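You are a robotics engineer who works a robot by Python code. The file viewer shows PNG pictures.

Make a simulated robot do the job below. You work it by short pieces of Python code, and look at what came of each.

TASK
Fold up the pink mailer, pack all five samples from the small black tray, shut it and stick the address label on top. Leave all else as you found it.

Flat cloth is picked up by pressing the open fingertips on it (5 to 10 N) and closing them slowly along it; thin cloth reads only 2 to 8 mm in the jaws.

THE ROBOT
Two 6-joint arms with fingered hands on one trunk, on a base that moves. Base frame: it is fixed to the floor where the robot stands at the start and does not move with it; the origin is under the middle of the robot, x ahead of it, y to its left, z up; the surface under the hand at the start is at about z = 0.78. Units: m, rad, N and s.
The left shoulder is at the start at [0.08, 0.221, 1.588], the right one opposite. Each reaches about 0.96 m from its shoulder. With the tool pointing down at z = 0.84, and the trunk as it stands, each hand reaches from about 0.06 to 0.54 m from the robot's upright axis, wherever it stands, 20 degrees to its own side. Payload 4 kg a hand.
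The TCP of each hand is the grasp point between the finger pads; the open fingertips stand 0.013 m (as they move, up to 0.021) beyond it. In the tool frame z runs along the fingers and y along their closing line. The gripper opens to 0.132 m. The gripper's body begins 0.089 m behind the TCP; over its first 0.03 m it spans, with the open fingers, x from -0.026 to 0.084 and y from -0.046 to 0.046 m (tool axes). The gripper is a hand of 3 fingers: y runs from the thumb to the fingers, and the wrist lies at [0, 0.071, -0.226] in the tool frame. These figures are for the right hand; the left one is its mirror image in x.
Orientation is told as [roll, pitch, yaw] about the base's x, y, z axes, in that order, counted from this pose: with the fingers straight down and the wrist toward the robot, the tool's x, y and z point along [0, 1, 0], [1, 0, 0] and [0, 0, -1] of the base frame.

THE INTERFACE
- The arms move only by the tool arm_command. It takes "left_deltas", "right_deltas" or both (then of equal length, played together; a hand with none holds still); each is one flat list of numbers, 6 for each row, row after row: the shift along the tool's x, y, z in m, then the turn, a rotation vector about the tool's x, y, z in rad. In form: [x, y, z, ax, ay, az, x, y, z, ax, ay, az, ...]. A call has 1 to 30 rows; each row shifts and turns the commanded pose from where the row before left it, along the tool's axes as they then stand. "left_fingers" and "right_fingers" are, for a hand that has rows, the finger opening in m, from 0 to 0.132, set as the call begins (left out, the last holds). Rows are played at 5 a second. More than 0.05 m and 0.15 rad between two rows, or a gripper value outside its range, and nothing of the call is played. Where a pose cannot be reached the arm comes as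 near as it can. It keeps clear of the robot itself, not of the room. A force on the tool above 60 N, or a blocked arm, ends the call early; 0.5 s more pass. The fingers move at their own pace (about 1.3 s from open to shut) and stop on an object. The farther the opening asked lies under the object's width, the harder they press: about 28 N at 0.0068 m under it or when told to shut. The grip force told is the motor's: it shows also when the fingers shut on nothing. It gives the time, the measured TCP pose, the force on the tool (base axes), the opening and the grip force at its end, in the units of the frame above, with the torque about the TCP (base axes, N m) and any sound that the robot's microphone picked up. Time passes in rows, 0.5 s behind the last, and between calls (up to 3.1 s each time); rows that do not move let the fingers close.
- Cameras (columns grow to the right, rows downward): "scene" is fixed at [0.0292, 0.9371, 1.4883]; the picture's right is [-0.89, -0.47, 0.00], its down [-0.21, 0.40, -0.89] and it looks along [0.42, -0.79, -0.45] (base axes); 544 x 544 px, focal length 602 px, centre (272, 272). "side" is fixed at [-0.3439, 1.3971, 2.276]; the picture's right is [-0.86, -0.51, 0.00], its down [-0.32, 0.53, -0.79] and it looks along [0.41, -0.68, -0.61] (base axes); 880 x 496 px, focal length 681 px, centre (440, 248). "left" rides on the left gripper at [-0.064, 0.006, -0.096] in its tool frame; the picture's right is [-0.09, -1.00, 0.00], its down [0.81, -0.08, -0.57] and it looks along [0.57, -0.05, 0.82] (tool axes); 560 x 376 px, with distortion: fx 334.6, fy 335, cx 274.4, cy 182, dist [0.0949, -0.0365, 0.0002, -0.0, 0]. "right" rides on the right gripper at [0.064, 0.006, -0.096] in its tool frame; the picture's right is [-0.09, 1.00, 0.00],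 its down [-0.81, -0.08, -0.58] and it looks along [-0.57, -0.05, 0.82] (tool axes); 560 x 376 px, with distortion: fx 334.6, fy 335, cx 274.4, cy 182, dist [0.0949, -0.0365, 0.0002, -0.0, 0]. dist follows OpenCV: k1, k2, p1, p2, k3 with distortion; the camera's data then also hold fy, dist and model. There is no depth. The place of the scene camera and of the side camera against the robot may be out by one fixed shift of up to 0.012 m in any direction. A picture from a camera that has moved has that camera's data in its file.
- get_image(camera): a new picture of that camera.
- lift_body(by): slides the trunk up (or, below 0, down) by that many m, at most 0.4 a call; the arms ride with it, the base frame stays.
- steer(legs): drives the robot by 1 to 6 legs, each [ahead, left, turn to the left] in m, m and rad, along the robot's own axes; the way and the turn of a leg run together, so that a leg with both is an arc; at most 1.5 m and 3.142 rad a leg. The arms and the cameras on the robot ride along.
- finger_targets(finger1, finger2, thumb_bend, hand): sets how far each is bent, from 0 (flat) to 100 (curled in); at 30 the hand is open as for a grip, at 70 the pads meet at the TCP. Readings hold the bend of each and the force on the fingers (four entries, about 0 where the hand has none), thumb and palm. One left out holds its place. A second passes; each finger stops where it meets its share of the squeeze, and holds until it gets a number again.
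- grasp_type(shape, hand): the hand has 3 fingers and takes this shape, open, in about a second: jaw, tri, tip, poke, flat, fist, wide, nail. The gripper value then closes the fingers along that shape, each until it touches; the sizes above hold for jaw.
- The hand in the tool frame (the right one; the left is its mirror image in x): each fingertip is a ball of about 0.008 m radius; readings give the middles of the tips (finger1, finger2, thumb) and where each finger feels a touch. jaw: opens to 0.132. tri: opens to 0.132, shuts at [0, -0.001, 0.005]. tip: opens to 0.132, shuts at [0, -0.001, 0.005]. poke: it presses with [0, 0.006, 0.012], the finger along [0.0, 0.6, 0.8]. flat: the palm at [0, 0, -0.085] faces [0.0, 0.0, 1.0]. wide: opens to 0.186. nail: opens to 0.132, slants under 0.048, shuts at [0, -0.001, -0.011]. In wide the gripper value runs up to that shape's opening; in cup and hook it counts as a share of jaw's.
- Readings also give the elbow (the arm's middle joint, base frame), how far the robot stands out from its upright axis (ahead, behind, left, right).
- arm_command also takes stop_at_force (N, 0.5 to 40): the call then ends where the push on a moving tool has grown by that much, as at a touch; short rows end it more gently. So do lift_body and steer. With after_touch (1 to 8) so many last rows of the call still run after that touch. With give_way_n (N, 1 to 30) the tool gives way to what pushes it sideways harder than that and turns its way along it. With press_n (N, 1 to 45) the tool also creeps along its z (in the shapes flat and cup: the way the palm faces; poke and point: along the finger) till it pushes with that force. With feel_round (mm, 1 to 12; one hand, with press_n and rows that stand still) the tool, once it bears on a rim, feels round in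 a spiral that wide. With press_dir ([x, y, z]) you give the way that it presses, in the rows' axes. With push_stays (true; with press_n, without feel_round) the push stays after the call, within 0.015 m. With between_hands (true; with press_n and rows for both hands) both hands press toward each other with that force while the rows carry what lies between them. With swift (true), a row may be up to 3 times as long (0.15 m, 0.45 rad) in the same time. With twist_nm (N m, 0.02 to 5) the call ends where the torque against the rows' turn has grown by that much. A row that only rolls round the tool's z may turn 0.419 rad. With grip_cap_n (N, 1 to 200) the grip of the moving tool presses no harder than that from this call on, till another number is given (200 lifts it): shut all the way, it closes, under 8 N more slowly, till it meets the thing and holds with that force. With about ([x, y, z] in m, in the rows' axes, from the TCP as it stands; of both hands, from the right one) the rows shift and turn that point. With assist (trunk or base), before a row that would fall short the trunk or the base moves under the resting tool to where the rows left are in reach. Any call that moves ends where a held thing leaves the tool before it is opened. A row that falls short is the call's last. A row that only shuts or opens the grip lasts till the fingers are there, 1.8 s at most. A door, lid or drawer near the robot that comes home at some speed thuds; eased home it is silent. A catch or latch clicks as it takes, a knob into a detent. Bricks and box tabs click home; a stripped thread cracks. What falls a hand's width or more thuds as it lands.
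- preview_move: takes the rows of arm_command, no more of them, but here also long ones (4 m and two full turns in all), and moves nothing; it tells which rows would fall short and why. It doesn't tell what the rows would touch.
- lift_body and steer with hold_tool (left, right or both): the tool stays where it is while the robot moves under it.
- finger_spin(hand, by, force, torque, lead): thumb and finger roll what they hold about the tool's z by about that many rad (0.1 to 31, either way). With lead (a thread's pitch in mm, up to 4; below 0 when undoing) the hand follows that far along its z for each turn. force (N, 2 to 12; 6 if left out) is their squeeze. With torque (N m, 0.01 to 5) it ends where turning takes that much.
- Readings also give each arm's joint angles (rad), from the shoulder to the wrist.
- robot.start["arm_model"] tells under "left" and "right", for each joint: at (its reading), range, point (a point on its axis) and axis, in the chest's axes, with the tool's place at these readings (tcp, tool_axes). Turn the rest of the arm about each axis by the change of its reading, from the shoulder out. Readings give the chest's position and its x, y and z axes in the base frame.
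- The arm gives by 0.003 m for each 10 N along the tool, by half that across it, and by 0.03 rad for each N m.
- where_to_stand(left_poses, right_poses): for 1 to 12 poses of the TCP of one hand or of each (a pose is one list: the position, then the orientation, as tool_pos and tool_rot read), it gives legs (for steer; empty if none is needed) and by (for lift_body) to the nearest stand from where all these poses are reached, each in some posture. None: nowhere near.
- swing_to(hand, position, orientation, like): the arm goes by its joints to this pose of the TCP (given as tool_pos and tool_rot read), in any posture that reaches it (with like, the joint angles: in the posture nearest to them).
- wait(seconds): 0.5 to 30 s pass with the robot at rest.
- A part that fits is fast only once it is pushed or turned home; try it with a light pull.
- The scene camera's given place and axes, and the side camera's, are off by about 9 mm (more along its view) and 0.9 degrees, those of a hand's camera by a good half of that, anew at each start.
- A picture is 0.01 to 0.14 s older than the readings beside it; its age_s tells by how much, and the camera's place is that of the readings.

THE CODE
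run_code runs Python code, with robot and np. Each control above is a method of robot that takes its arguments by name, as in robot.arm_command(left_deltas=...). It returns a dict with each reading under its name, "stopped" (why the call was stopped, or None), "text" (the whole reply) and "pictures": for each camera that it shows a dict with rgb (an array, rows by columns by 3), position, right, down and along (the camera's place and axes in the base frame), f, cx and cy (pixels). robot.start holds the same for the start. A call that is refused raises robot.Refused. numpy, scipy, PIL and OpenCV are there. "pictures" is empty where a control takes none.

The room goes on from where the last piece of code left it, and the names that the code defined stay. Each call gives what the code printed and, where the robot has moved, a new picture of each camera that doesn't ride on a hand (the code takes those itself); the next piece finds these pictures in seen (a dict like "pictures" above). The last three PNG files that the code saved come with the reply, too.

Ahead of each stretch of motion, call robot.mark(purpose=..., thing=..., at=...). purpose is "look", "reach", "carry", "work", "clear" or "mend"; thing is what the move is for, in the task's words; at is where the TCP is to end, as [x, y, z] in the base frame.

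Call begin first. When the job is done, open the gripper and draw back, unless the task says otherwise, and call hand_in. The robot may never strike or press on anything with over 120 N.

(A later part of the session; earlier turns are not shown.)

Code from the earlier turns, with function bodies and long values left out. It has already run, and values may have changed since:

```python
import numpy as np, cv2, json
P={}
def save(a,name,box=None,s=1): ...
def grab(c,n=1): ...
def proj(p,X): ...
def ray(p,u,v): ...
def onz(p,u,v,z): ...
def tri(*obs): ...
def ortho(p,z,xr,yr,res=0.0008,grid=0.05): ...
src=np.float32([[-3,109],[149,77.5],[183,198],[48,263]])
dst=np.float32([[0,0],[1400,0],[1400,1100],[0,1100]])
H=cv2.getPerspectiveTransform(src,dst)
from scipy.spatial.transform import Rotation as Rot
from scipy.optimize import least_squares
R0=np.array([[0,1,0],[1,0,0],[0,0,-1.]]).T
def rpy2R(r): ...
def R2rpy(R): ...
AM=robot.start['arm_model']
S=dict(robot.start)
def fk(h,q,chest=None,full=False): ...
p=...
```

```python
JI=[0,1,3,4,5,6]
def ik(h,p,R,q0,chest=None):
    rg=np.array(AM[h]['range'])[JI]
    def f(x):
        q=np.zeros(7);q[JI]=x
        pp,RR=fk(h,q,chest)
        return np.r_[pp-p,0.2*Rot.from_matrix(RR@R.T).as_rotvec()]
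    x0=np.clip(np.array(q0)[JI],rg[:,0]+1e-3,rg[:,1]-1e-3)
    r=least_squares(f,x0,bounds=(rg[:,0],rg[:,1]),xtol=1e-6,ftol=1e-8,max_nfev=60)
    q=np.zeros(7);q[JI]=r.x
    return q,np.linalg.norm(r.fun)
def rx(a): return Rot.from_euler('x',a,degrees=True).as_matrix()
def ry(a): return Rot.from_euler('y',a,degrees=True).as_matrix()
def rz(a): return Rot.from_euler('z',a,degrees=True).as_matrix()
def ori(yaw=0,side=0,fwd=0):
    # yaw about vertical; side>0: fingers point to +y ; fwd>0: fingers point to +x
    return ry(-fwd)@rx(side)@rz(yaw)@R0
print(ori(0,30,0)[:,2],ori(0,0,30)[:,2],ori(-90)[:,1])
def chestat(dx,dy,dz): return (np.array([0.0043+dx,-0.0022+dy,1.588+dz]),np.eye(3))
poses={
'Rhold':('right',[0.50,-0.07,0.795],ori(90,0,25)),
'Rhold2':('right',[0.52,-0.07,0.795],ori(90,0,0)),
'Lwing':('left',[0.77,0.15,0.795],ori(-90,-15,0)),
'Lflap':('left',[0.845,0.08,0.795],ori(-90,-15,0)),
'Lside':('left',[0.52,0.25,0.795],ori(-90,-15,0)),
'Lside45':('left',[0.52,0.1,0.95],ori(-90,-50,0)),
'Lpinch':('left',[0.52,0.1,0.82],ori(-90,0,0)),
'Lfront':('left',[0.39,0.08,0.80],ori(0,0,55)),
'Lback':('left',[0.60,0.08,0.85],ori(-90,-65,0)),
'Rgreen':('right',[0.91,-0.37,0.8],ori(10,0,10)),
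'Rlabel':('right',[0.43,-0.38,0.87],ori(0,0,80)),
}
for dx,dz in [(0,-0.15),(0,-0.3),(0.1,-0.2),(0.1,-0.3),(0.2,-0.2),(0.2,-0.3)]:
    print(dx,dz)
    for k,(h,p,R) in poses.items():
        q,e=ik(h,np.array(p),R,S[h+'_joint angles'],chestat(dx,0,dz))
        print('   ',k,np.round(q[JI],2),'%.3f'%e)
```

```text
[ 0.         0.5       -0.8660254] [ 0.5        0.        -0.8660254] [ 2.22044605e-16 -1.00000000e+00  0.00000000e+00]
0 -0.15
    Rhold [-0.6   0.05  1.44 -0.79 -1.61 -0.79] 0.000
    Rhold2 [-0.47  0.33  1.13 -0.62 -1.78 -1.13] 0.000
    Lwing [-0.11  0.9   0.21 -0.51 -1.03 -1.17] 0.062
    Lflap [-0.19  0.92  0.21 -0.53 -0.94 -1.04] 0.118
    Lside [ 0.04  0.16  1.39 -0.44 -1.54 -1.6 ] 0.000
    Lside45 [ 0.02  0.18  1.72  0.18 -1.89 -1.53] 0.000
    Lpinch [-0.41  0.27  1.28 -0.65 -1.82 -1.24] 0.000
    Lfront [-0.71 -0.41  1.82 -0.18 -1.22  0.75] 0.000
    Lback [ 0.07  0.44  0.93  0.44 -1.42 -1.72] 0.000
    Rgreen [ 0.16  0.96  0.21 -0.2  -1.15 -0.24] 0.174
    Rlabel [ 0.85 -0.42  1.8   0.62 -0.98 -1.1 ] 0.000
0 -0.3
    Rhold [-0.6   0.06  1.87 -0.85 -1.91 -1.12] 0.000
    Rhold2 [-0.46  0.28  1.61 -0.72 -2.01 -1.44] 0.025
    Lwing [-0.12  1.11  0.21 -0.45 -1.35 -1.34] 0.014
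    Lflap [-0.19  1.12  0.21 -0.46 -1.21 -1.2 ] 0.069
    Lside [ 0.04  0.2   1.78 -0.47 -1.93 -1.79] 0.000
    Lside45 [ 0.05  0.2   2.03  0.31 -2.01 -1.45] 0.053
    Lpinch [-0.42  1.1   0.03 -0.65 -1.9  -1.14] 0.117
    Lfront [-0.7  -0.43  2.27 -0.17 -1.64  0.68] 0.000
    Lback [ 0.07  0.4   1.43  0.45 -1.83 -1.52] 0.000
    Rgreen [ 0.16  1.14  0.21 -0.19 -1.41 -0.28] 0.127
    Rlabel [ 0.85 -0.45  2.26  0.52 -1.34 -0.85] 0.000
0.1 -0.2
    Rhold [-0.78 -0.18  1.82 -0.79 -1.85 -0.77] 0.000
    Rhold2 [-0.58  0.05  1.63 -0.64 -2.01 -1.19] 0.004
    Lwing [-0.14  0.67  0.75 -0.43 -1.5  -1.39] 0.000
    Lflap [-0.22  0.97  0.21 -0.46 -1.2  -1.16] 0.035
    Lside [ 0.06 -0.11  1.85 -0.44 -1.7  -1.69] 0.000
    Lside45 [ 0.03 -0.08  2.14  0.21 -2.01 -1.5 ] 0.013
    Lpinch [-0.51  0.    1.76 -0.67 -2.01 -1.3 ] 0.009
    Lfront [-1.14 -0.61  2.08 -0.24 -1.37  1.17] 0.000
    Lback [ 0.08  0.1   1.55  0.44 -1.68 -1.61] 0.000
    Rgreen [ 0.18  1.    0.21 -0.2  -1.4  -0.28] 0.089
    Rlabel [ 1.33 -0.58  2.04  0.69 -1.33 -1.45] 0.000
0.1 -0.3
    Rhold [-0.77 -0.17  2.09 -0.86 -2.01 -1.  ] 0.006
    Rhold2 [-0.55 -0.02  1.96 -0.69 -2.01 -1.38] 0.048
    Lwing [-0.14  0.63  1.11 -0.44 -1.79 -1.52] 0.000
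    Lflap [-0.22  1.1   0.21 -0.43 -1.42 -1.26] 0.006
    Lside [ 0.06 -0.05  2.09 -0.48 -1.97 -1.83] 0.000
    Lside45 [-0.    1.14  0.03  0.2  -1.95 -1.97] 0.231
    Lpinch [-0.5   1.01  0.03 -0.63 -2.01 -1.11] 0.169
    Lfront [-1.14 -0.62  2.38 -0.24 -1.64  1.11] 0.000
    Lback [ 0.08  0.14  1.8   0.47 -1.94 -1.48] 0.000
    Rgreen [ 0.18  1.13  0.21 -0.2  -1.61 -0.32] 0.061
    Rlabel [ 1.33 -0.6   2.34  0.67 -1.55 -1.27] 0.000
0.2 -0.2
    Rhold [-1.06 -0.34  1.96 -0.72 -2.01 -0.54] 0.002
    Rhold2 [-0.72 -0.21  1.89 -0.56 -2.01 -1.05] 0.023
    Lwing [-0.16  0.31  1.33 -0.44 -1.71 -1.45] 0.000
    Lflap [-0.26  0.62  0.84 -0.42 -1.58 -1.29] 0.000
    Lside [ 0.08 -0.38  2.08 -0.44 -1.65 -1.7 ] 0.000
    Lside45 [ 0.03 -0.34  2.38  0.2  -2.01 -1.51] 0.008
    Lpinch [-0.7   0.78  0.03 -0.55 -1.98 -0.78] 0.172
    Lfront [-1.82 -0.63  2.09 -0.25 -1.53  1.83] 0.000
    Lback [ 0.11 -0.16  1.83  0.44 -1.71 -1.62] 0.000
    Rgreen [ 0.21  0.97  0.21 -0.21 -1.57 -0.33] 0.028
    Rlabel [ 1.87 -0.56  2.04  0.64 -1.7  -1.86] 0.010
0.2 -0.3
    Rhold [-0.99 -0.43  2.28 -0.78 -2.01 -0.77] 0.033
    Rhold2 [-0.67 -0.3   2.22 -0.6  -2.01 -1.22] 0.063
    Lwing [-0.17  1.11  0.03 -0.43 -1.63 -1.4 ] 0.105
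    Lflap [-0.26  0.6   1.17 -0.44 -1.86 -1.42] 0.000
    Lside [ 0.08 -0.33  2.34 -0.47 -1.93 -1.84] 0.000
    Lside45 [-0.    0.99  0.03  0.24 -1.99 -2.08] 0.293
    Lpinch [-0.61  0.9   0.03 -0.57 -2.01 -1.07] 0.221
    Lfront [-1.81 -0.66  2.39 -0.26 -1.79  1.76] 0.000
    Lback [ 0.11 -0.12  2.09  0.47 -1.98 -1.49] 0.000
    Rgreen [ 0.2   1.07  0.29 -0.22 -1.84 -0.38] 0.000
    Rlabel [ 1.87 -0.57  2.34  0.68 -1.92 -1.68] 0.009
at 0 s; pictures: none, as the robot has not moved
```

```python
def about_y(p,R,c,a):
    M=ry(-a); return np.array(c)+M@(np.array(p)-np.array(c)),M@R
poses={
'Rhold+90':('right',[0.51,-0.06,0.795],ori(90,4,35)),
'Rhold+90v':('right',[0.51,-0.06,0.795],ori(90,0,5)),
'Rhold-90':('right',[0.51,-0.06,0.795],ori(-90,-4,35)),
'Rhold-90v':('right',[0.51,-0.06,0.795],ori(-90,0,10)),
'Lflap':('left',[0.845,0.08,0.79],ori(-90,-20,0)),
'Lflap10':('left',[0.845,0.08,0.79],ori(-90,-20,10)),
'Lwing':('left',[0.765,0.15,0.79],ori(-90,-20,0)),
'Lflap65':('left',[0.845,0.07,0.81],ori(-90,-65,0)),
'Lside':('left',[0.52,0.25,0.795],ori(-90,-15,0)),
'Lside45':('left',[0.52,0.1,0.95],ori(-90,-50,0)),
'Lpinch':('left',[0.52,0.1,0.82],ori(-90,0,0)),
'Lfront':('left',[0.39,0.08,0.80],ori(0,0,55)),
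}
for a in [30,60,90,120]:
    poses['Larc%d'%a]=('left',)+about_y([0.845,0.07,0.80],ori(-90,-65,0),[0.594,0,0.78],a)
for dx,dz in [(0.15,-0.12),(0.15,-0.2),(0.2,-0.15)]:
    print(dx,dz)
    for k,(h,p,R) in poses.items():
        q,e=ik(h,np.array(p),R,S[h+'_joint angles'],chestat(dx,0,dz))
        print('   ',k,np.round(q[JI],2),'%.3f'%e)
save(P['side']['rgb'],'a.png',(400,200,760,496),3.5)
for uv in [(525,404),(480,470),(565,415)]: print(onz(P['side'],*uv,0.25),onz(P['side'],*uv,0.15))
print(onz(P['side'],500,381,0),onz(P['scene'],363,487,0),onz(P['scene'],412,405,0))
```

```text
0.15 -0.12
    Rhold+90 [-0.97 -0.27  1.61 -0.8  -1.64 -0.33] 0.000
    Rhold+90v [-0.73 -0.07  1.54 -0.58 -1.87 -0.87] 0.000
    Rhold-90 [-0.63 -0.47  1.75  0.45 -0.5   1.69] 0.000
    Rhold-90v [-0.36 -0.31  1.74  0.67 -1.11  1.66] 0.000
    Lflap [-0.21  0.83  0.21 -0.4  -1.05 -1.13] 0.035
    Lflap10 [-0.22  0.81  0.21 -0.47 -0.95 -1.04] 0.014
    Lwing [-0.11  0.53  0.73 -0.36 -1.32 -1.36] 0.000
    Lflap65 [ 0.01  0.77  0.21  0.44 -0.9  -1.76] 0.050
    Lside [ 0.07 -0.23  1.72 -0.44 -1.48 -1.6 ] 0.000
    Lside45 [ 0.02 -0.23  2.07  0.18 -1.84 -1.55] 0.000
    Lpinch [-0.58 -0.09  1.63 -0.61 -1.91 -1.09] 0.000
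    Lfront [-1.47 -0.57  1.82 -0.27 -1.23  1.56] 0.000
    Larc30 [ 0.05  0.32  1.17  0.53 -1.06 -1.9 ] 0.000
    Larc60 [ 0.07 -0.13  1.79  0.74 -0.79 -2.18] 0.000
    Larc90 [ 0.13 -0.5   1.92 -1.34  0.58 -0.28] 0.000
    Larc120 [ 0.29 -0.58  1.54  2.43 -1.3   1.98] 0.000
0.15 -0.2
    Rhold+90 [-0.97 -0.32  1.89 -0.82 -1.8  -0.5 ] 0.000
    Rhold+90v [-0.72 -0.12  1.81 -0.62 -2.01 -1.02] 0.011
    Rhold-90 [-0.63 -0.53  2.03  0.33 -0.7   1.83] 0.000
    Rhold-90v [-0.36 -0.33  2.    0.62 -1.29  1.81] 0.000
    Lflap [-0.21  0.94  0.21 -0.36 -1.24 -1.23] 0.003
    Lflap10 [-0.22  0.65  0.77 -0.39 -1.35 -1.24] 0.000
    Lwing [-0.11  0.45  1.11 -0.35 -1.6  -1.46] 0.000
    Lflap65 [ 0.03  0.87  0.21  0.46 -1.09 -1.79] 0.016
    Lside [ 0.07 -0.24  1.97 -0.44 -1.69 -1.7 ] 0.000
    Lside45 [ 0.03 -0.21  2.27  0.21 -2.01 -1.5 ] 0.012
    Lpinch [-0.56 -0.13  1.9  -0.65 -2.01 -1.24] 0.017
    Lfront [-1.46 -0.64  2.1  -0.26 -1.43  1.5 ] 0.000
    Larc30 [ 0.05  0.3   1.43  0.48 -1.27 -1.77] 0.000
    Larc60 [ 0.07 -0.1   2.01  0.62 -0.97 -1.99] 0.000
    Larc90 [ 0.13 -0.53  2.17 -1.68  0.57  0.13] 0.000
    Larc120 [ 0.29 -0.7   1.87  2.38 -1.15  2.12] 0.000
0.2 -0.15
    Rhold+90 [-1.15 -0.36  1.77 -0.75 -1.81 -0.25] 0.000
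    Rhold+90v [-0.84 -0.18  1.73 -0.55 -2.   -0.83] 0.000
    Rhold-90 [-0.83 -0.59  1.91  0.12 -0.48  2.11] 0.000
    Rhold-90v [-0.44 -0.44  1.93  0.63 -1.1   1.77] 0.000
    Lflap [-0.23  0.7   0.53 -0.35 -1.33 -1.24] 0.000
    Lflap10 [-0.24  0.5   0.88 -0.39 -1.31 -1.21] 0.000
    Lwing [-0.12  0.31  1.17 -0.35 -1.53 -1.43] 0.000
    Lflap65 [ 0.04  0.77  0.21  0.49 -1.03 -1.86] 0.009
    Lside [ 0.08 -0.37  1.92 -0.44 -1.52 -1.64] 0.000
    Lside45 [ 0.03 -0.36  2.26  0.18 -1.9  -1.54] 0.000
    Lpinch [-0.67 -0.21  1.84 -0.59 -2.01 -1.06] 0.005
    Lfront [-1.82 -0.59  1.92 -0.25 -1.4   1.87] 0.000
    Larc30 [ 0.05  0.16  1.48  0.5  -1.19 -1.83] 0.000
    Larc60 [ 0.08 -0.26  2.    0.7  -0.85 -2.13] 0.000
    Larc90 [ 0.18 -0.65  2.08 -1.38  0.63 -0.24] 0.000
    Larc120 [ 0.65 -0.73  1.7   2.19 -1.52  2.18] 0.000
[ 0.23598018 -0.18721534  0.25      ] [ 0.26460211 -0.26541451  0.15      ]
[0.24565773 0.14961835 0.25      ] [0.27475732 0.08804472 0.15      ]
[ 0.08764414 -0.21671476  0.25      ] [ 0.10894444 -0.29636998  0.15      ]
[ 0.45504671 -0.44118986  0.        ] [ 0.43298505 -0.46176452  0.        ] [ 0.40840412 -0.93783856  0.        ]
at 0 s; pictures: a.png
```

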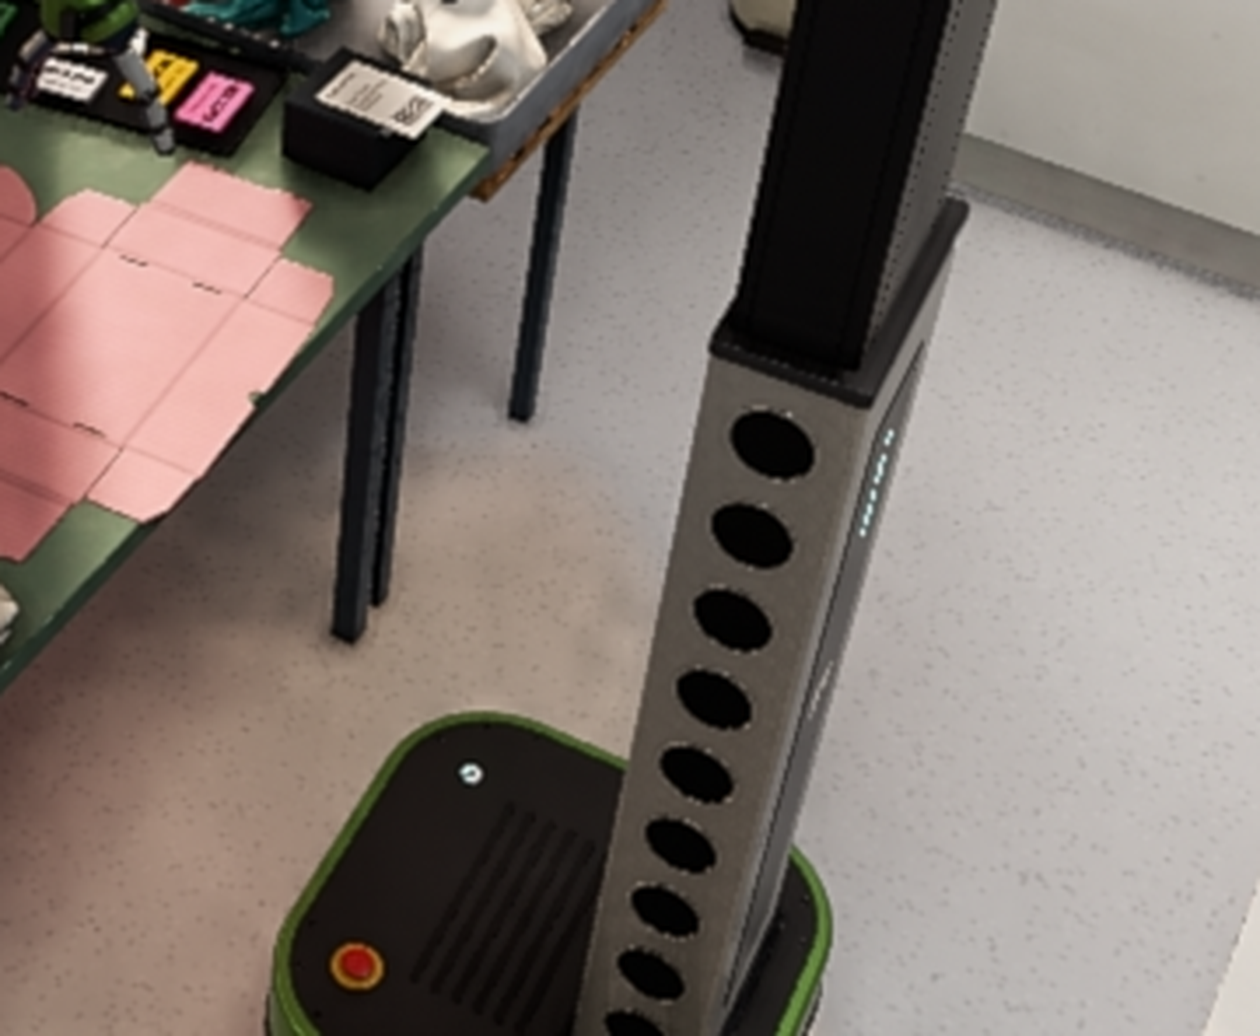

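```python
def show(r,hs=('left','right')):
    global S
    S=r
    print('t',r['t'],'stopped',r['stopped'])
    for h in hs:
        print(h,'pos',r[h+'_tool_pos'],'rot',np.round(np.degrees(r[h+'_tool_rot']),1),'F',r[h+'_contact_force'],'T',r[h+'_wrist_torque'],'open',r[h+'_opening'],'grip',r[h+'_grip_force'])
        print('    ff',r[h+'_finger forces'],'bend',r[h+'_bend'],'tips',r[h+'_fingertips'],'q',r[h+'_joint angles'])
    known=('left_','right_','t:','trunk travel','robot x','stands out','chest')
    for l in r['text'].split('\n'):
        if l and not l.startswith(known) or 'touch' in l: print('  >',l)
def pose(h,r=None):
    r=r or S
    return np.array(r[h+'_tool_pos']),rpy2R(r[h+'_tool_rot'])
def tips(h,r=None):
    r=r or S;p,R=pose(h,r);return p+np.array(r[h+'_fingertips'])@R.T
robot.mark(purpose='reach',thing='pink mailer',at=[0.76,-0.057,1.0])
r=robot.steer(legs=[[0.2,0,0]]);show(r);print(r['text'])
P1={c:grab(c,4) for c in ['left','right']};S1=r
save(P1['left']['rgb'],'l.png',None,2);save(P1['right']['rgb'],'r.png',None,2)
save(ortho(P1['left'],0.78,(0.5,1.0),(-0.15,0.4),res=0.0005),'b.png')
```

```text
t 2.8 stopped None
left pos [0.7627, -0.0579, 1.0037] rot [0.1 0.2 0.1] F [-0.8, 0.6, -0.6] T [0.02, -0.02, 0.01] open 0.1319 grip 0.1
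    ff [0.1, 0.0, 0.0, 0.1, 0.0, 0.1] bend [30.0, 30.0, 30.0] tips [[-0.0118, 0.0733, 0.0051], [0.0122, 0.0741, 0.005], [-0.001, -0.075, 0.0038]] q [-0.466, 0.812, 0.0, 0.496, 0.312, -1.932, 0.482]
right pos [0.6781, -0.4828, 0.9516] rot [0.2 0.1 0.1] F [0.7, 0.4, -0.3] T [0.0, 0.02, 0.02] open 0.1318 grip 0.0
    ff [0.1, 0.1, 0.1, 0.0, 0.0, 0.1] bend [30.0, 30.0, 30.0] tips [[0.012, 0.074, 0.0046], [-0.0123, 0.0733, 0.0042], [-0.0006, -0.0748, 0.0036]] q [0.513, 0.466, 0.0, 0.948, -0.356, -2.018, -0.567]
t: 2.8
left_tool_pos: [0.7627, -0.0579, 1.0037]
left_tool_rot: [0.001, 0.003, 0.002]
left_contact_force: [-0.8, 0.6, -0.6]
left_wrist_torque: [0.02, -0.02, 0.01]
left_opening: 0.1319
left_grip_force: 0.1
left_shape: jaw
left_bend: [30.0, 30.0, 30.0]
left_finger forces: [0.1, 0.0, 0.0, 0.1, 0.0, 0.1]
left_fingertips: [[-0.0118, 0.0733, 0.0051], [0.0122, 0.0741, 0.005], [-0.001, -0.075, 0.0038]]
left_joint angles: [-0.466, 0.812, 0.0, 0.496, 0.312, -1.932, 0.482]
left_elbow: [0.545, 0.0885, 1.3588]
right_tool_pos: [0.6781, -0.4828, 0.9516]
right_tool_rot: [0.003, 0.002, 0.002]
right_contact_force: [0.7, 0.4, -0.3]
right_wrist_torque: [0.0, 0.02, 0.02]
right_opening: 0.1318
right_grip_force: 0.0
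right_shape: jaw
right_bend: [30.0, 30.0, 30.0]
right_finger forces: [0.1, 0.1, 0.1, 0.0, 0.0, 0.1]
right_fingertips: [[0.012, 0.074, 0.0046], [-0.0123, 0.0733, 0.0042], [-0.0006, -0.0748, 0.0036]]
right_joint angles: [0.513, 0.466, 0.0, 0.948, -0.356, -2.018, -0.567]
right_elbow: [0.4541, -0.3202, 1.2686]
trunk travel left (down, up): [-0.84, 0.0]
robot x, y, heading: [0.1991, -0.0022, 0.002]
stands out: [0.7, 0.29, 0.315, 0.539]
chest position: [0.2036, -0.002, 1.5864]
chest axes: [[1.0, 0.0014, -0.0022], [-0.0014, 1.0, 0.0014], [0.0022, -0.0014, 1.0]]
at 3 s; pictures: scene, side, l.png, r.png, b.png
```

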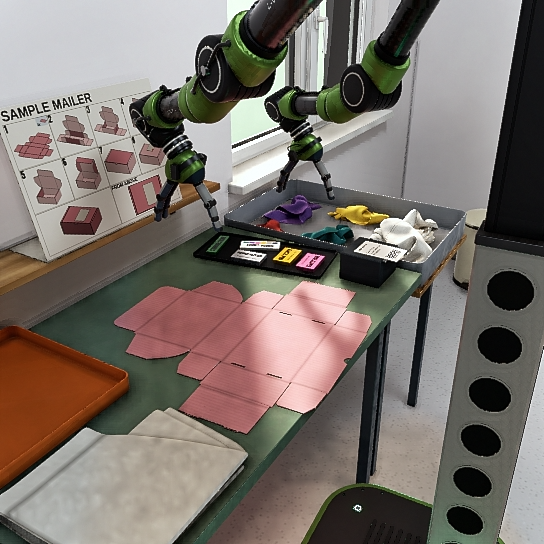

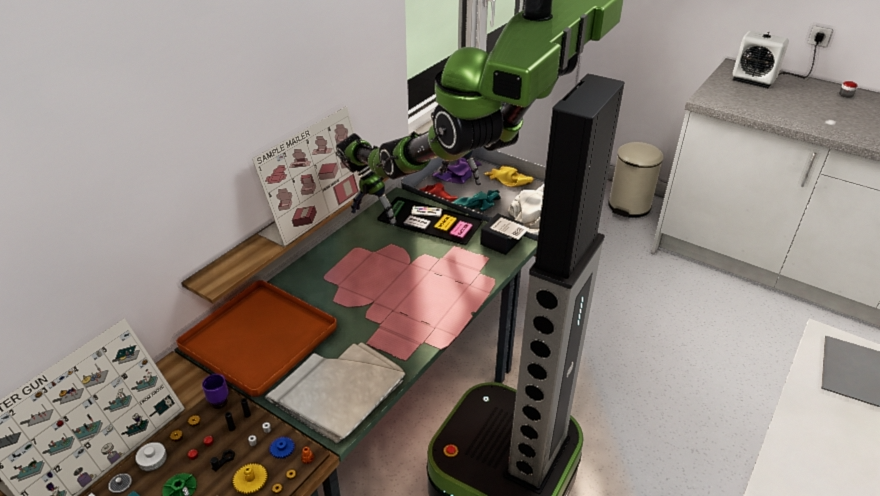

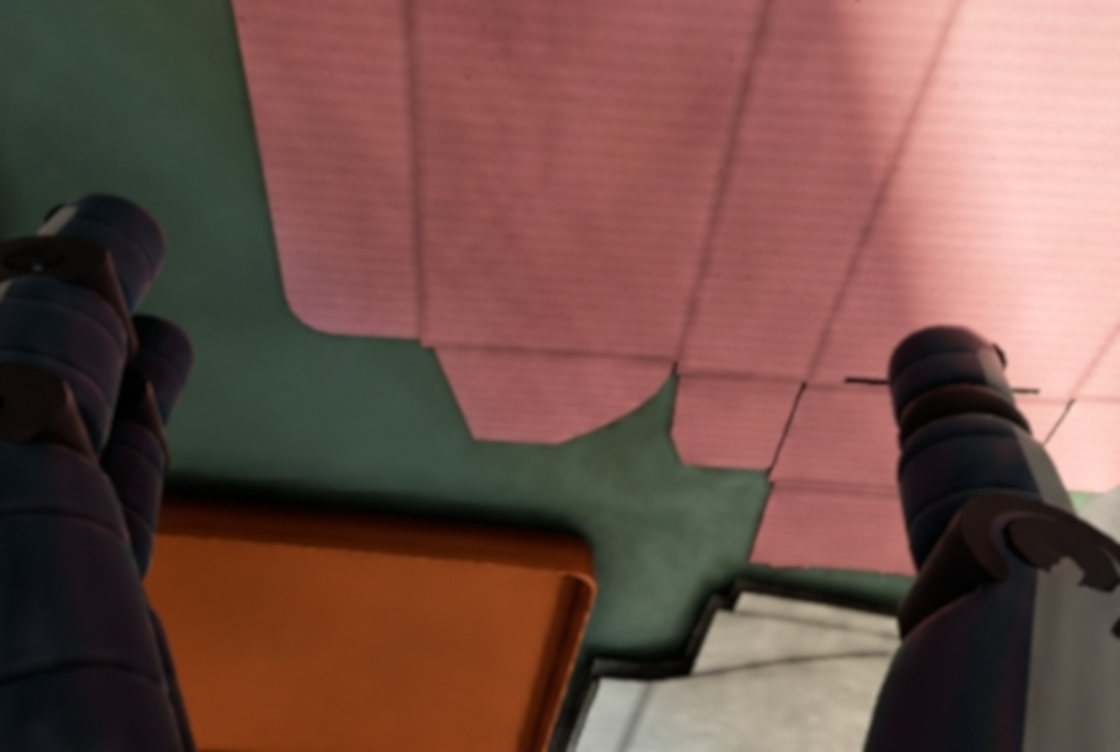

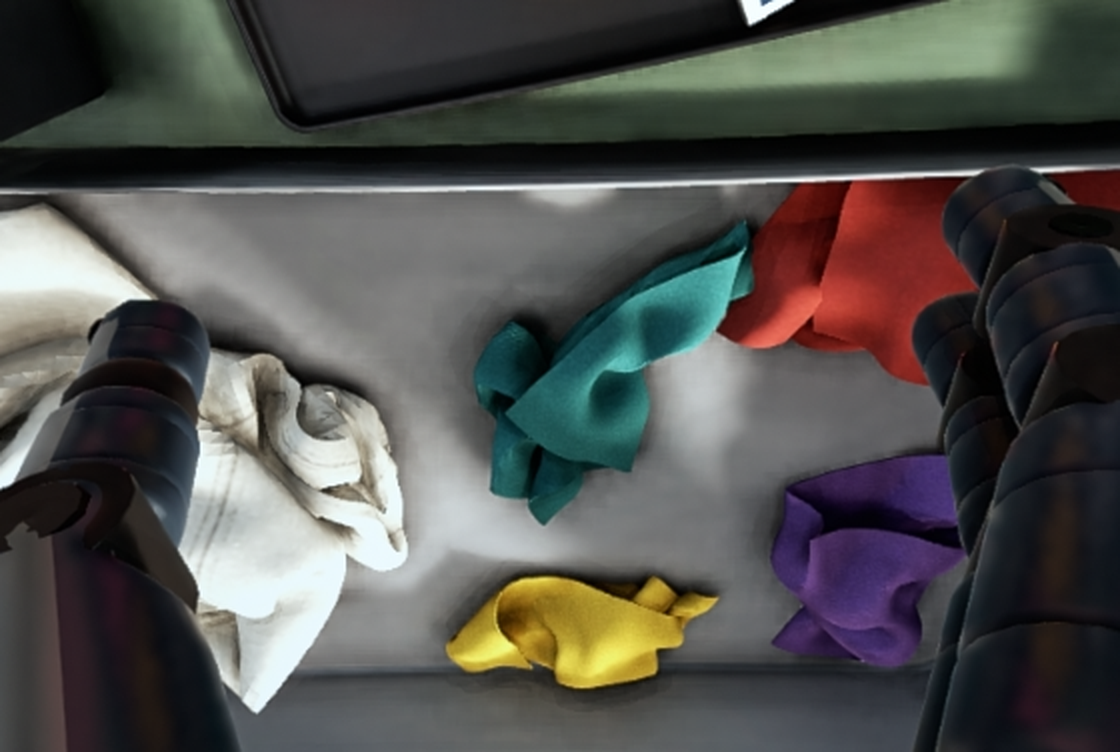

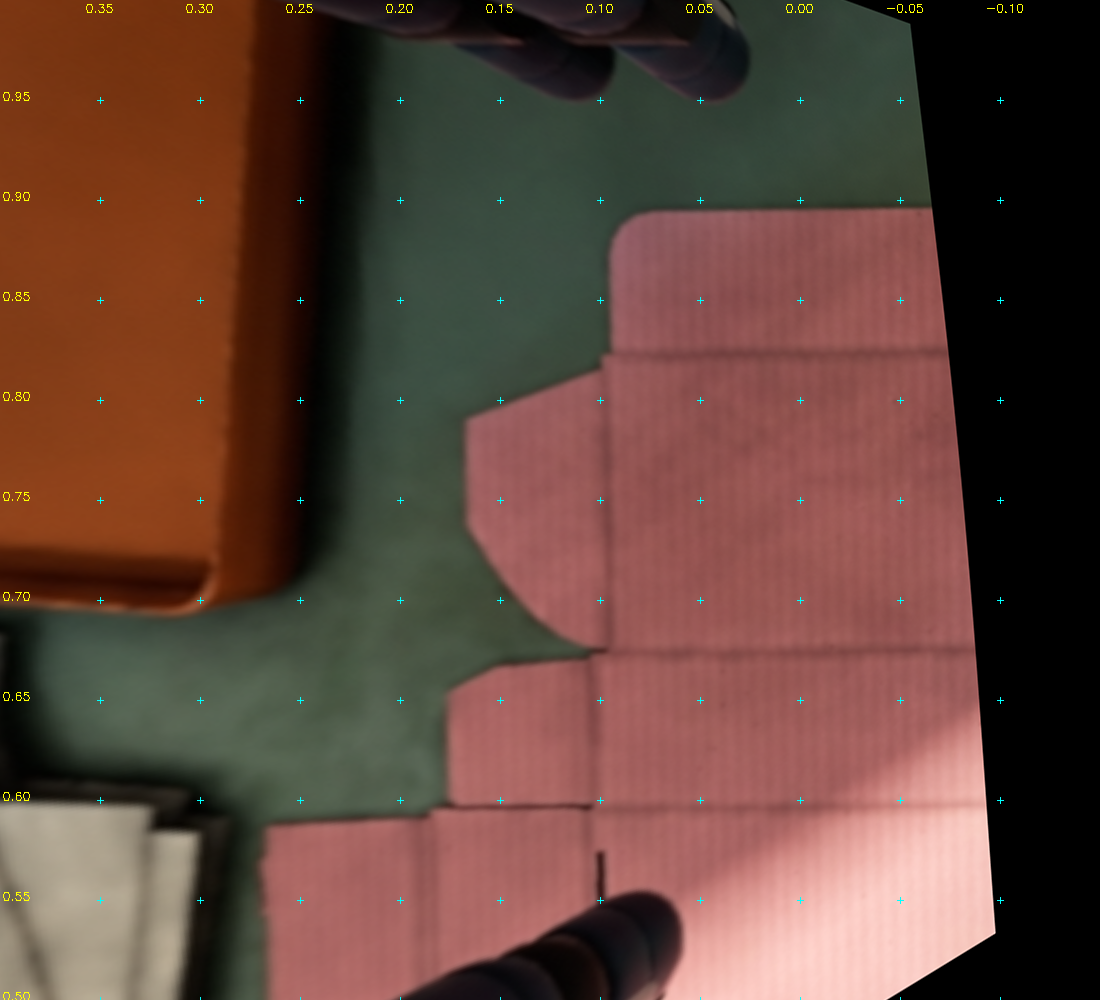

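```python
from scipy.spatial.transform import RotationSpline, Slerp
from scipy.interpolate import CubicSpline, PchipInterpolator
def dense(wps,m=400):
    ps=np.array([w[0] for w in wps],float);Rs=Rot.from_matrix([w[1] for w in wps])
    d=np.maximum(np.linalg.norm(np.diff(ps,axis=0),axis=1)/0.04,(Rs[:-1].inv()*Rs[1:]).magnitude()/0.12)
    s=np.r_[0,np.cumsum(np.maximum(d,1e-4))];L=s[-1];s=s/L
    if len(wps)==2:
        fp=lambda u:ps[0]+np.outer(u,ps[1]-ps[0]);fR=Slerp(s,Rs)
    else:
        fp=PchipInterpolator(s,ps);fR=RotationSpline(s,Rs)
    return fp,fR,L
def ease(n,a=0.22):
    t=(np.arange(n)+0.5)/n;v=np.minimum(1,np.minimum(t,1-t)/a+0.15);u=np.r_[0,np.cumsum(v)];return np.clip(u/u[-1],0,1)
def sample(wps,n,eased=True):
    fp,fR,L=dense(wps);u=ease(n) if eased else np.linspace(0,1,n+1)
    return list(zip(fp(u),fR(u).as_matrix()))
def torows(ps):
    out=[]
    for (p0,Ra),(p1,Rb) in zip(ps[:-1],ps[1:]):
        out.append(np.r_[Ra.T@(p1-p0),Rot.from_matrix(Ra.T@Rb).as_rotvec()])
    return np.array(out)
def okrows(r): return np.linalg.norm(r[:,:3],axis=1).max()<0.048 and np.linalg.norm(r[:,3:],axis=1).max()<0.146
def plan(paths,n=None,eased=True,start=None):
    W={h:[(start or {}).get(h) or pose(h)]+[(np.array(p,float),R) for p,R in w] for h,w in paths.items()}
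    n=n or 2
    while True:
        PS={h:sample(w,n,eased) for h,w in W.items()};rows={h:torows(v) for h,v in PS.items()}
        if all(okrows(r) for r in rows.values()): return PS,rows
        n+=1
def chk(PS,chest=None,every=1):
    for h,ps in PS.items():
        q=np.array(S[h+'_joint angles']);worst=0;mx=0;qs=[]
        for p,R in ps[::every]+[ps[-1]]:
            q2,e=ik(h,p,R,q,chest);worst=max(worst,e);mx=max(mx,abs(q2-q).max());q=q2;qs.append(q[JI])
        qs=np.array(qs)
        print(h,len(ps)-1,'rows; ik err %.4f maxstep %.2f'%(worst,mx),'end',np.round(q[JI],2),'min',np.round(qs.min(0),2),'max',np.round(qs.max(0),2))
def prev(rows):
    r=robot.preview_move(**{h+'_deltas':[float(x) for x in v.ravel()] for h,v in rows.items()});print('preview:',r['text'][:600]);return r
LOG=[]
def play(rows,quiet=False,**kw):
    n=len(next(iter(rows.values())));k=int(np.ceil(n/30));cuts=np.linspace(0,n,k+1).astype(int)
    global S
    for a,b in zip(cuts[:-1],cuts[1:]):
        r=robot.arm_command(**{h+'_deltas':[float(x) for x in v[a:b].ravel()] for h,v in rows.items()},**kw)
        S=r;LOG.append({k:v for k,v in r.items() if k!='pictures'})
        if r['stopped']: break
    if not quiet: show(r,tuple(rows.keys()))
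    return r
def go(paths,n=None,eased=True,start=None,quiet=False,**kw):
    PS,rows=plan(paths,n,eased,start);r=play(rows,quiet,**kw)
    for h in paths:
        p,R=pose(h);print('  err',h,np.round((p-PS[h][-1][0])*1000,1),'mm',np.round(np.degrees(Rot.from_matrix(R@PS[h][-1][1].T).as_rotvec()),1))
    return r
sc,sd=seen['scene'],seen['side']
print('shelf',tri((sc,219,184),(sd,391,172)))
print('shelf left',onz(sd,213,301,0.97))
PS,rows=plan({'left':[([0.845,0.10,1.02],ori(-90,-20,0))],'right':[([0.51,-0.06,1.005],ori(90,4,35))]})
chk(PS);prev(rows)
```

```text
shelf (array([ 0.85635274, -0.30249854,  1.00258588]), [array([-7.7, -1.2]), array([5.5, 0.9])])
shelf left [0.94826651 0.49731955 0.97      ]
left 14 rows; ik err 0.0016 maxstep 0.17 end [-0.19  0.57  1.   -0.34 -1.64 -1.39] min [-0.47  0.57  0.41 -0.35 -2.01 -1.39] max [-0.19  0.85  1.    0.31 -1.64  0.47]
right 14 rows; ik err 0.0071 maxstep 0.21 end [-1.14 -0.39  1.97 -0.79 -1.93 -0.39] min [-1.14 -0.41  0.91 -0.79 -2.01 -0.76] max [ 0.51  0.48  2.01 -0.35 -1.84 -0.39]
preview: right hand would fall short: row 1, 2, 3, 4 (row 1: joint 5 at its end (1 is at the shoulder); short by 0.01 m and 0.035 rad; another posture of the arm reaches the last pose; with assist the robot looks for a place from which the rows are in reach)
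left fingertips at the last pose, as now bent (base frame): [[0.833, 0.031, 1.041], [0.857, 0.031, 1.041], [0.845, 0.171, 0.992]]
right fingertips at the last pose, as now bent (base frame): [[0.499, 0.015, 0.997], [0.519, 0.015, 1.011], [0.515, -0.134, 0.997]]
at 3 s; pictures: scene, side
```

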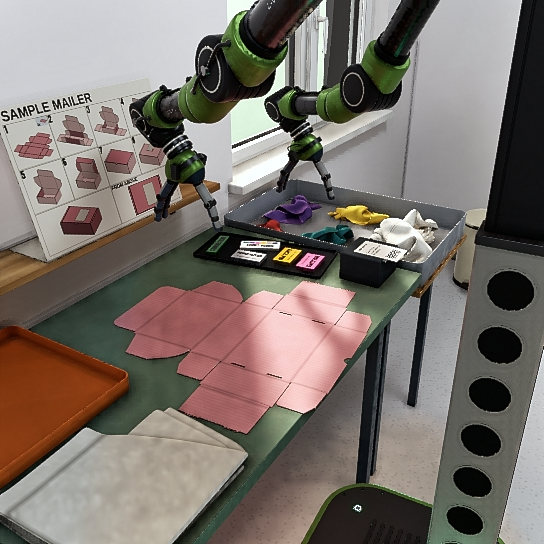

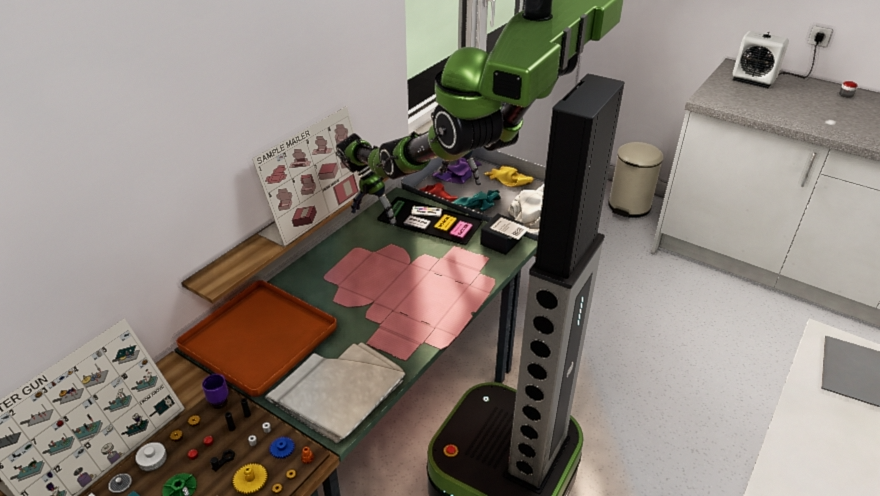

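```python
sc=grab('scene',6);sd=grab('side',6)
save(sd['rgb'],'a.png',(160,90,460,380),4)
save(sc['rgb'],'b.png',(0,140,280,360),4.5)
```

```text
at 3 s; pictures: a.png, b.png
```

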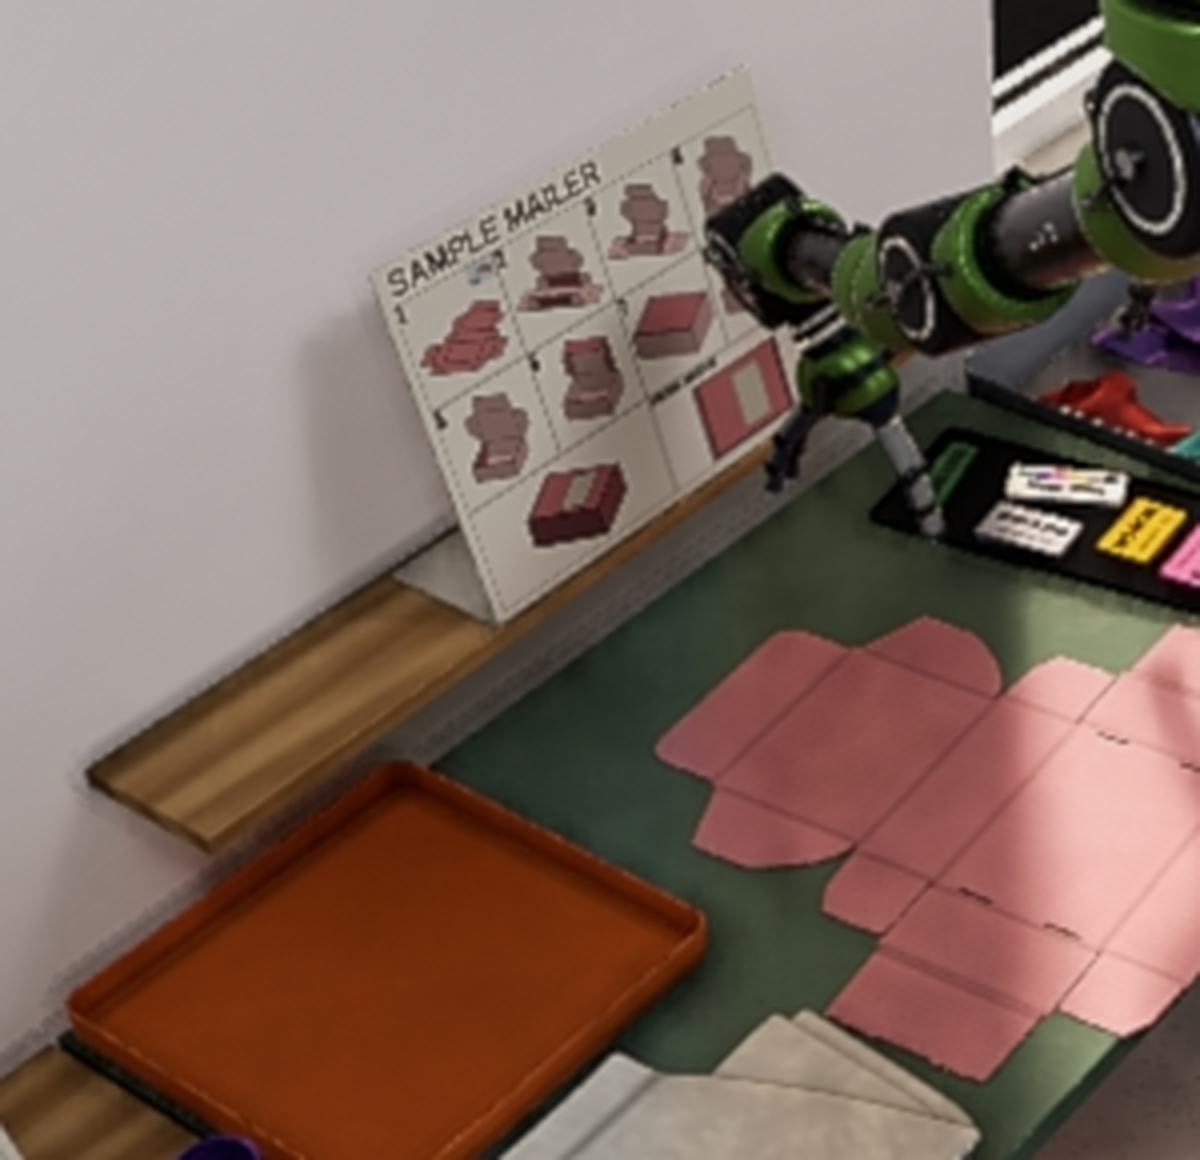

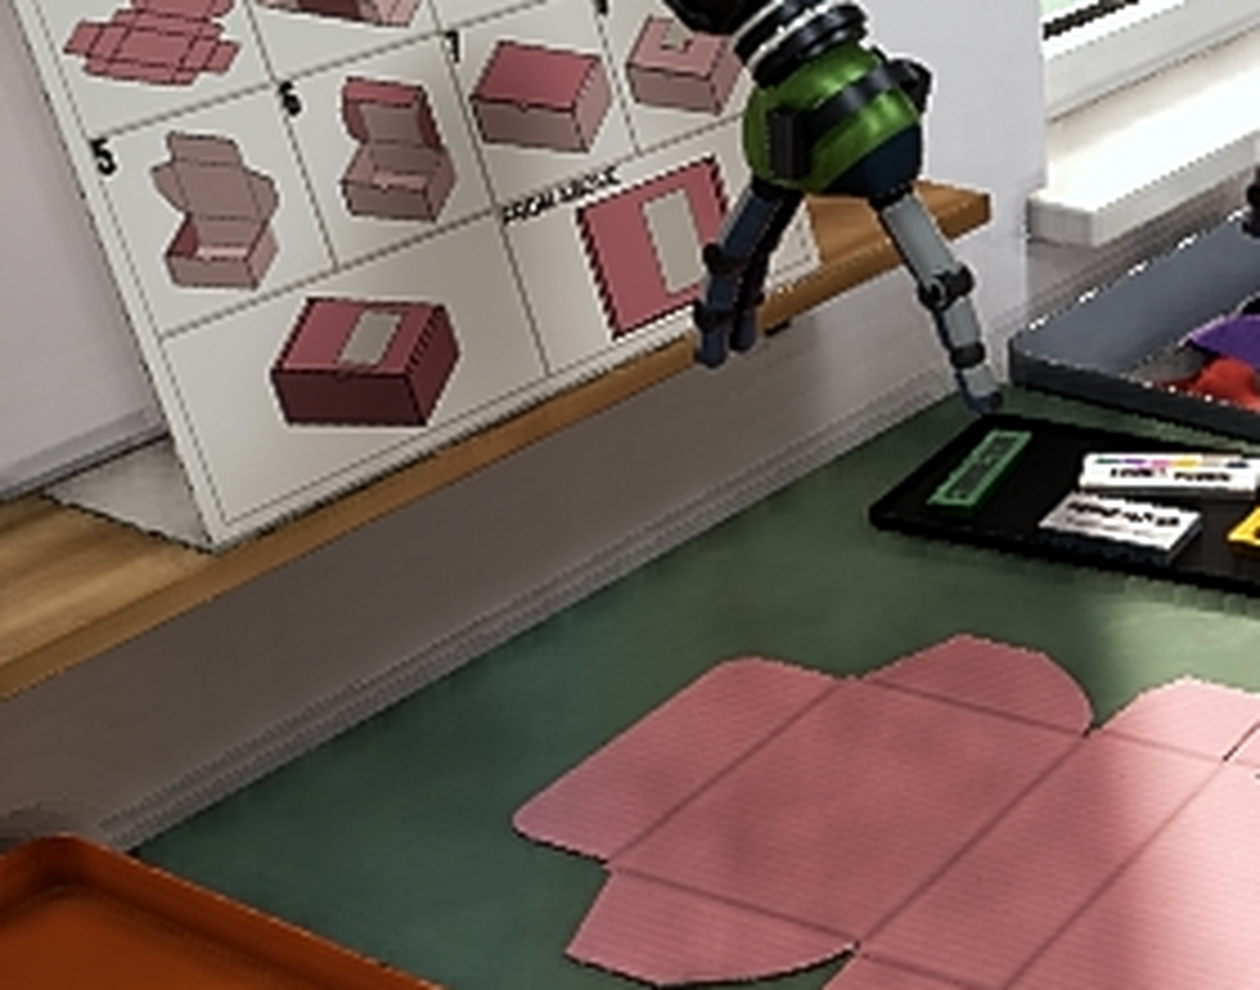

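```python
def adj(p,x):
    q=dict(p);M=Rot.from_rotvec(x[3:]).as_matrix()
    q['position']=p['position']+x[:3]
    for k in ['right','down','along']: q[k]=M@p[k]
    return q
def fitcam(p,X,uv,sp=0.009,sr=0.016,su=0.6):
    f=lambda x:np.r_[((proj(adj(p,x),X)-uv)/su).ravel(),x[:3]/sp,x[3:]/sr]
    r=least_squares(f,np.zeros(6));print(np.round(r.x,4),np.round(proj(adj(p,r.x),X)-uv,1).tolist());return r.x
z=0.78
Xb=[[0.596,0.104,z],[0.440,0.101,z],[0.599,-0.130,z],[0.674,0.100,z],[0.678,-0.124,z],[0.587,0.267,z],[0.444,0.264,z],[0.791,0.167,z]]
tl=tips('left');tl0=tips('left',robot.start);tr0=tips('right',robot.start)
Xs=np.array(Xb+[tl[2],tl[1],tl0[2],tl0[1],tr0[2]])
us=np.array([[221,361.25],[291,382.5],[272.5,308.75],[190.5,350.25],[242.75,301.75],[178.75,410],[246.5,433.5],[125.75,352],[218.4,228],[158,218.2],[200+618/6,90+935/6],[200+213/6,90+873/6],[200+1223/6,90+712/6]])
CX={'scene':fitcam(sc,Xs,us)}
Xd=np.array(Xb+[tl[2],tl[1]])
ud=np.array([[392.75,311],[434.5,328.25],[429.5,270],[373.5,302],[410,264],[367,344],[406.5,360.25],[333.25,300.75],[393,221.25],[353.7,210.5]])
CX['side']=fitcam(sd,Xd,ud)
sc2=adj(sc,CX['scene']);sd2=adj(sd,CX['side'])
print('card BL',tri((sc2,48.4,262.2),(sd2,284.5,246.3)))
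print('card foot',tri((sc2,45/4.5,140+495/4.5),(sd2,160+393/4,90+575/4)))
print('card TR',tri((sc2,149,77.5),(sd2,160+746/4,90+66/4)))
print('table back',onz(sd2,160+945/4,90+392/4,.78),onz(sd2,160+430/4,90+765/4,.78),onz(sc2,965/4.5,140+395/4.5,.78),onz(sc2,135/4.5,140+850/4.5,.78))
for zz in [0.92,0.95,0.98,1.0]: print(zz,onz(sd2,182,283,zz),onz(sd2,212,300.5,zz),onz(sc2,220,183,zz))
```

```text
[ 0.0005  0.0159  0.0192  0.0129 -0.0017 -0.004 ] [[-0.2, 0.6], [-1.2, -0.1], [-0.4, 0.6], [-0.2, 0.8], [-0.9, 1.2], [-0.8, -0.0], [0.1, 0.1], [0.2, 0.9], [1.4, -0.8], [2.2, 0.2], [-0.0, -1.4], [0.6, -1.2], [-0.8, -1.3]]
[-0.0054  0.0073  0.0085  0.0056 -0.004  -0.0117] [[0.3, -0.1], [0.9, -0.8], [0.3, 0.0], [0.2, -0.1], [-0.5, -0.2], [-1.0, -0.2], [-0.3, 0.5], [-0.8, 1.1], [0.8, -0.2], [0.2, -0.0]]
card BL (array([0.93026512, 0.19964389, 0.97700702]), [array([ 0.7, -0.3]), array([-0.5,  0.2])])
card foot (array([1.04741091, 0.19153725, 0.976618  ]), [array([ 1.1, -0.5]), array([-0.7,  0.3])])
card TR (array([ 0.96331481, -0.21464268,  1.27007547]), [array([ 0.6, -0. ]), array([-0.5,  0. ])])
table back [ 0.98338932 -0.50656276  0.78      ] [1.04505415 0.19424082 0.78      ] [ 0.98577305 -0.48701965  0.78      ] [1.04529893 0.19081893 0.78      ]
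0.92 [1.13742572 0.44394342 0.92      ] [0.99932237 0.45597257 0.92      ] [ 0.97172736 -0.50928846  0.92      ]
0.95 [1.10473864 0.46506013 0.95      ] [0.96967167 0.4768248  0.95      ] [ 0.92362407 -0.43462154  0.95      ]
0.98 [1.07205155 0.48617684 0.98      ] [0.94002098 0.49767704 0.98      ] [ 0.87552079 -0.35995463  0.98      ]
1.0 [1.05026016 0.50025464 1.        ] [0.92025385 0.51157852 1.        ] [ 0.84345194 -0.31017668  1.        ]
at 3 s; pictures: none, as the robot has not moved
```

```python
PS,rows=plan({'left':[([0.838,0.09,1.02],ori(-90,-20,0))],'right':[([0.63,-0.38,0.96],ori(18,0,18)),([0.51,-0.06,1.005],ori(90,4,35))]})
chk(PS);r=prev(rows)
if 'fall short' not in r['text']:
    robot.mark(purpose='reach',thing='pink mailer',at=[0.838,0.09,0.80])
    r=robot.grasp_type(shape='nail',hand='left');show(r,['left'])
    r=play(rows,left_fingers=0.044,right_fingers=0.085)
    for h in PS:
        p,R=pose(h);print('  err',h,np.round((p-PS[h][-1][0])*1000,1),np.round(np.degrees(Rot.from_matrix(R@PS[h][-1][1].T).as_rotvec()),1))
    P2={c:grab(c,4) for c in ['left','right']};S2=r
    save(P2['left']['rgb'],'l.png',None,2);save(P2['right']['rgb'],'r.png',None,2)
```

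```text
left 15 rows; ik err 0.0020 maxstep 0.16 end [-0.21  0.55  1.03 -0.34 -1.66 -1.38] min [-0.47  0.55  0.41 -0.34 -2.01 -1.38] max [-0.21  0.85  1.03  0.31 -1.66  0.47]
right 15 rows; ik err 0.0027 maxstep 0.22 end [-1.14 -0.39  1.97 -0.79 -1.93 -0.39] min [-1.14 -0.47  0.91 -0.79 -2.01 -0.73] max [ 0.51  0.48  2.04 -0.34 -1.64 -0.38]
preview: left hand would fall short: row 5 (row 5: joint 5 at its end (1 is at the shoulder); short by 0.007 m and 0.07 rad; another posture of the arm reaches the last pose; with assist the robot looks for a place from which the rows are in reach)
left fingertips at the last pose, as now bent (base frame): [[0.826, 0.021, 1.041], [0.85, 0.021, 1.042], [0.838, 0.161, 0.991]]
right fingertips at the last pose, as now bent (base frame): [[0.499, 0.015, 0.997], [0.519, 0.015, 1.011], [0.515, -0.134, 0.997]]
at 3 s; pictures: scene, side
```

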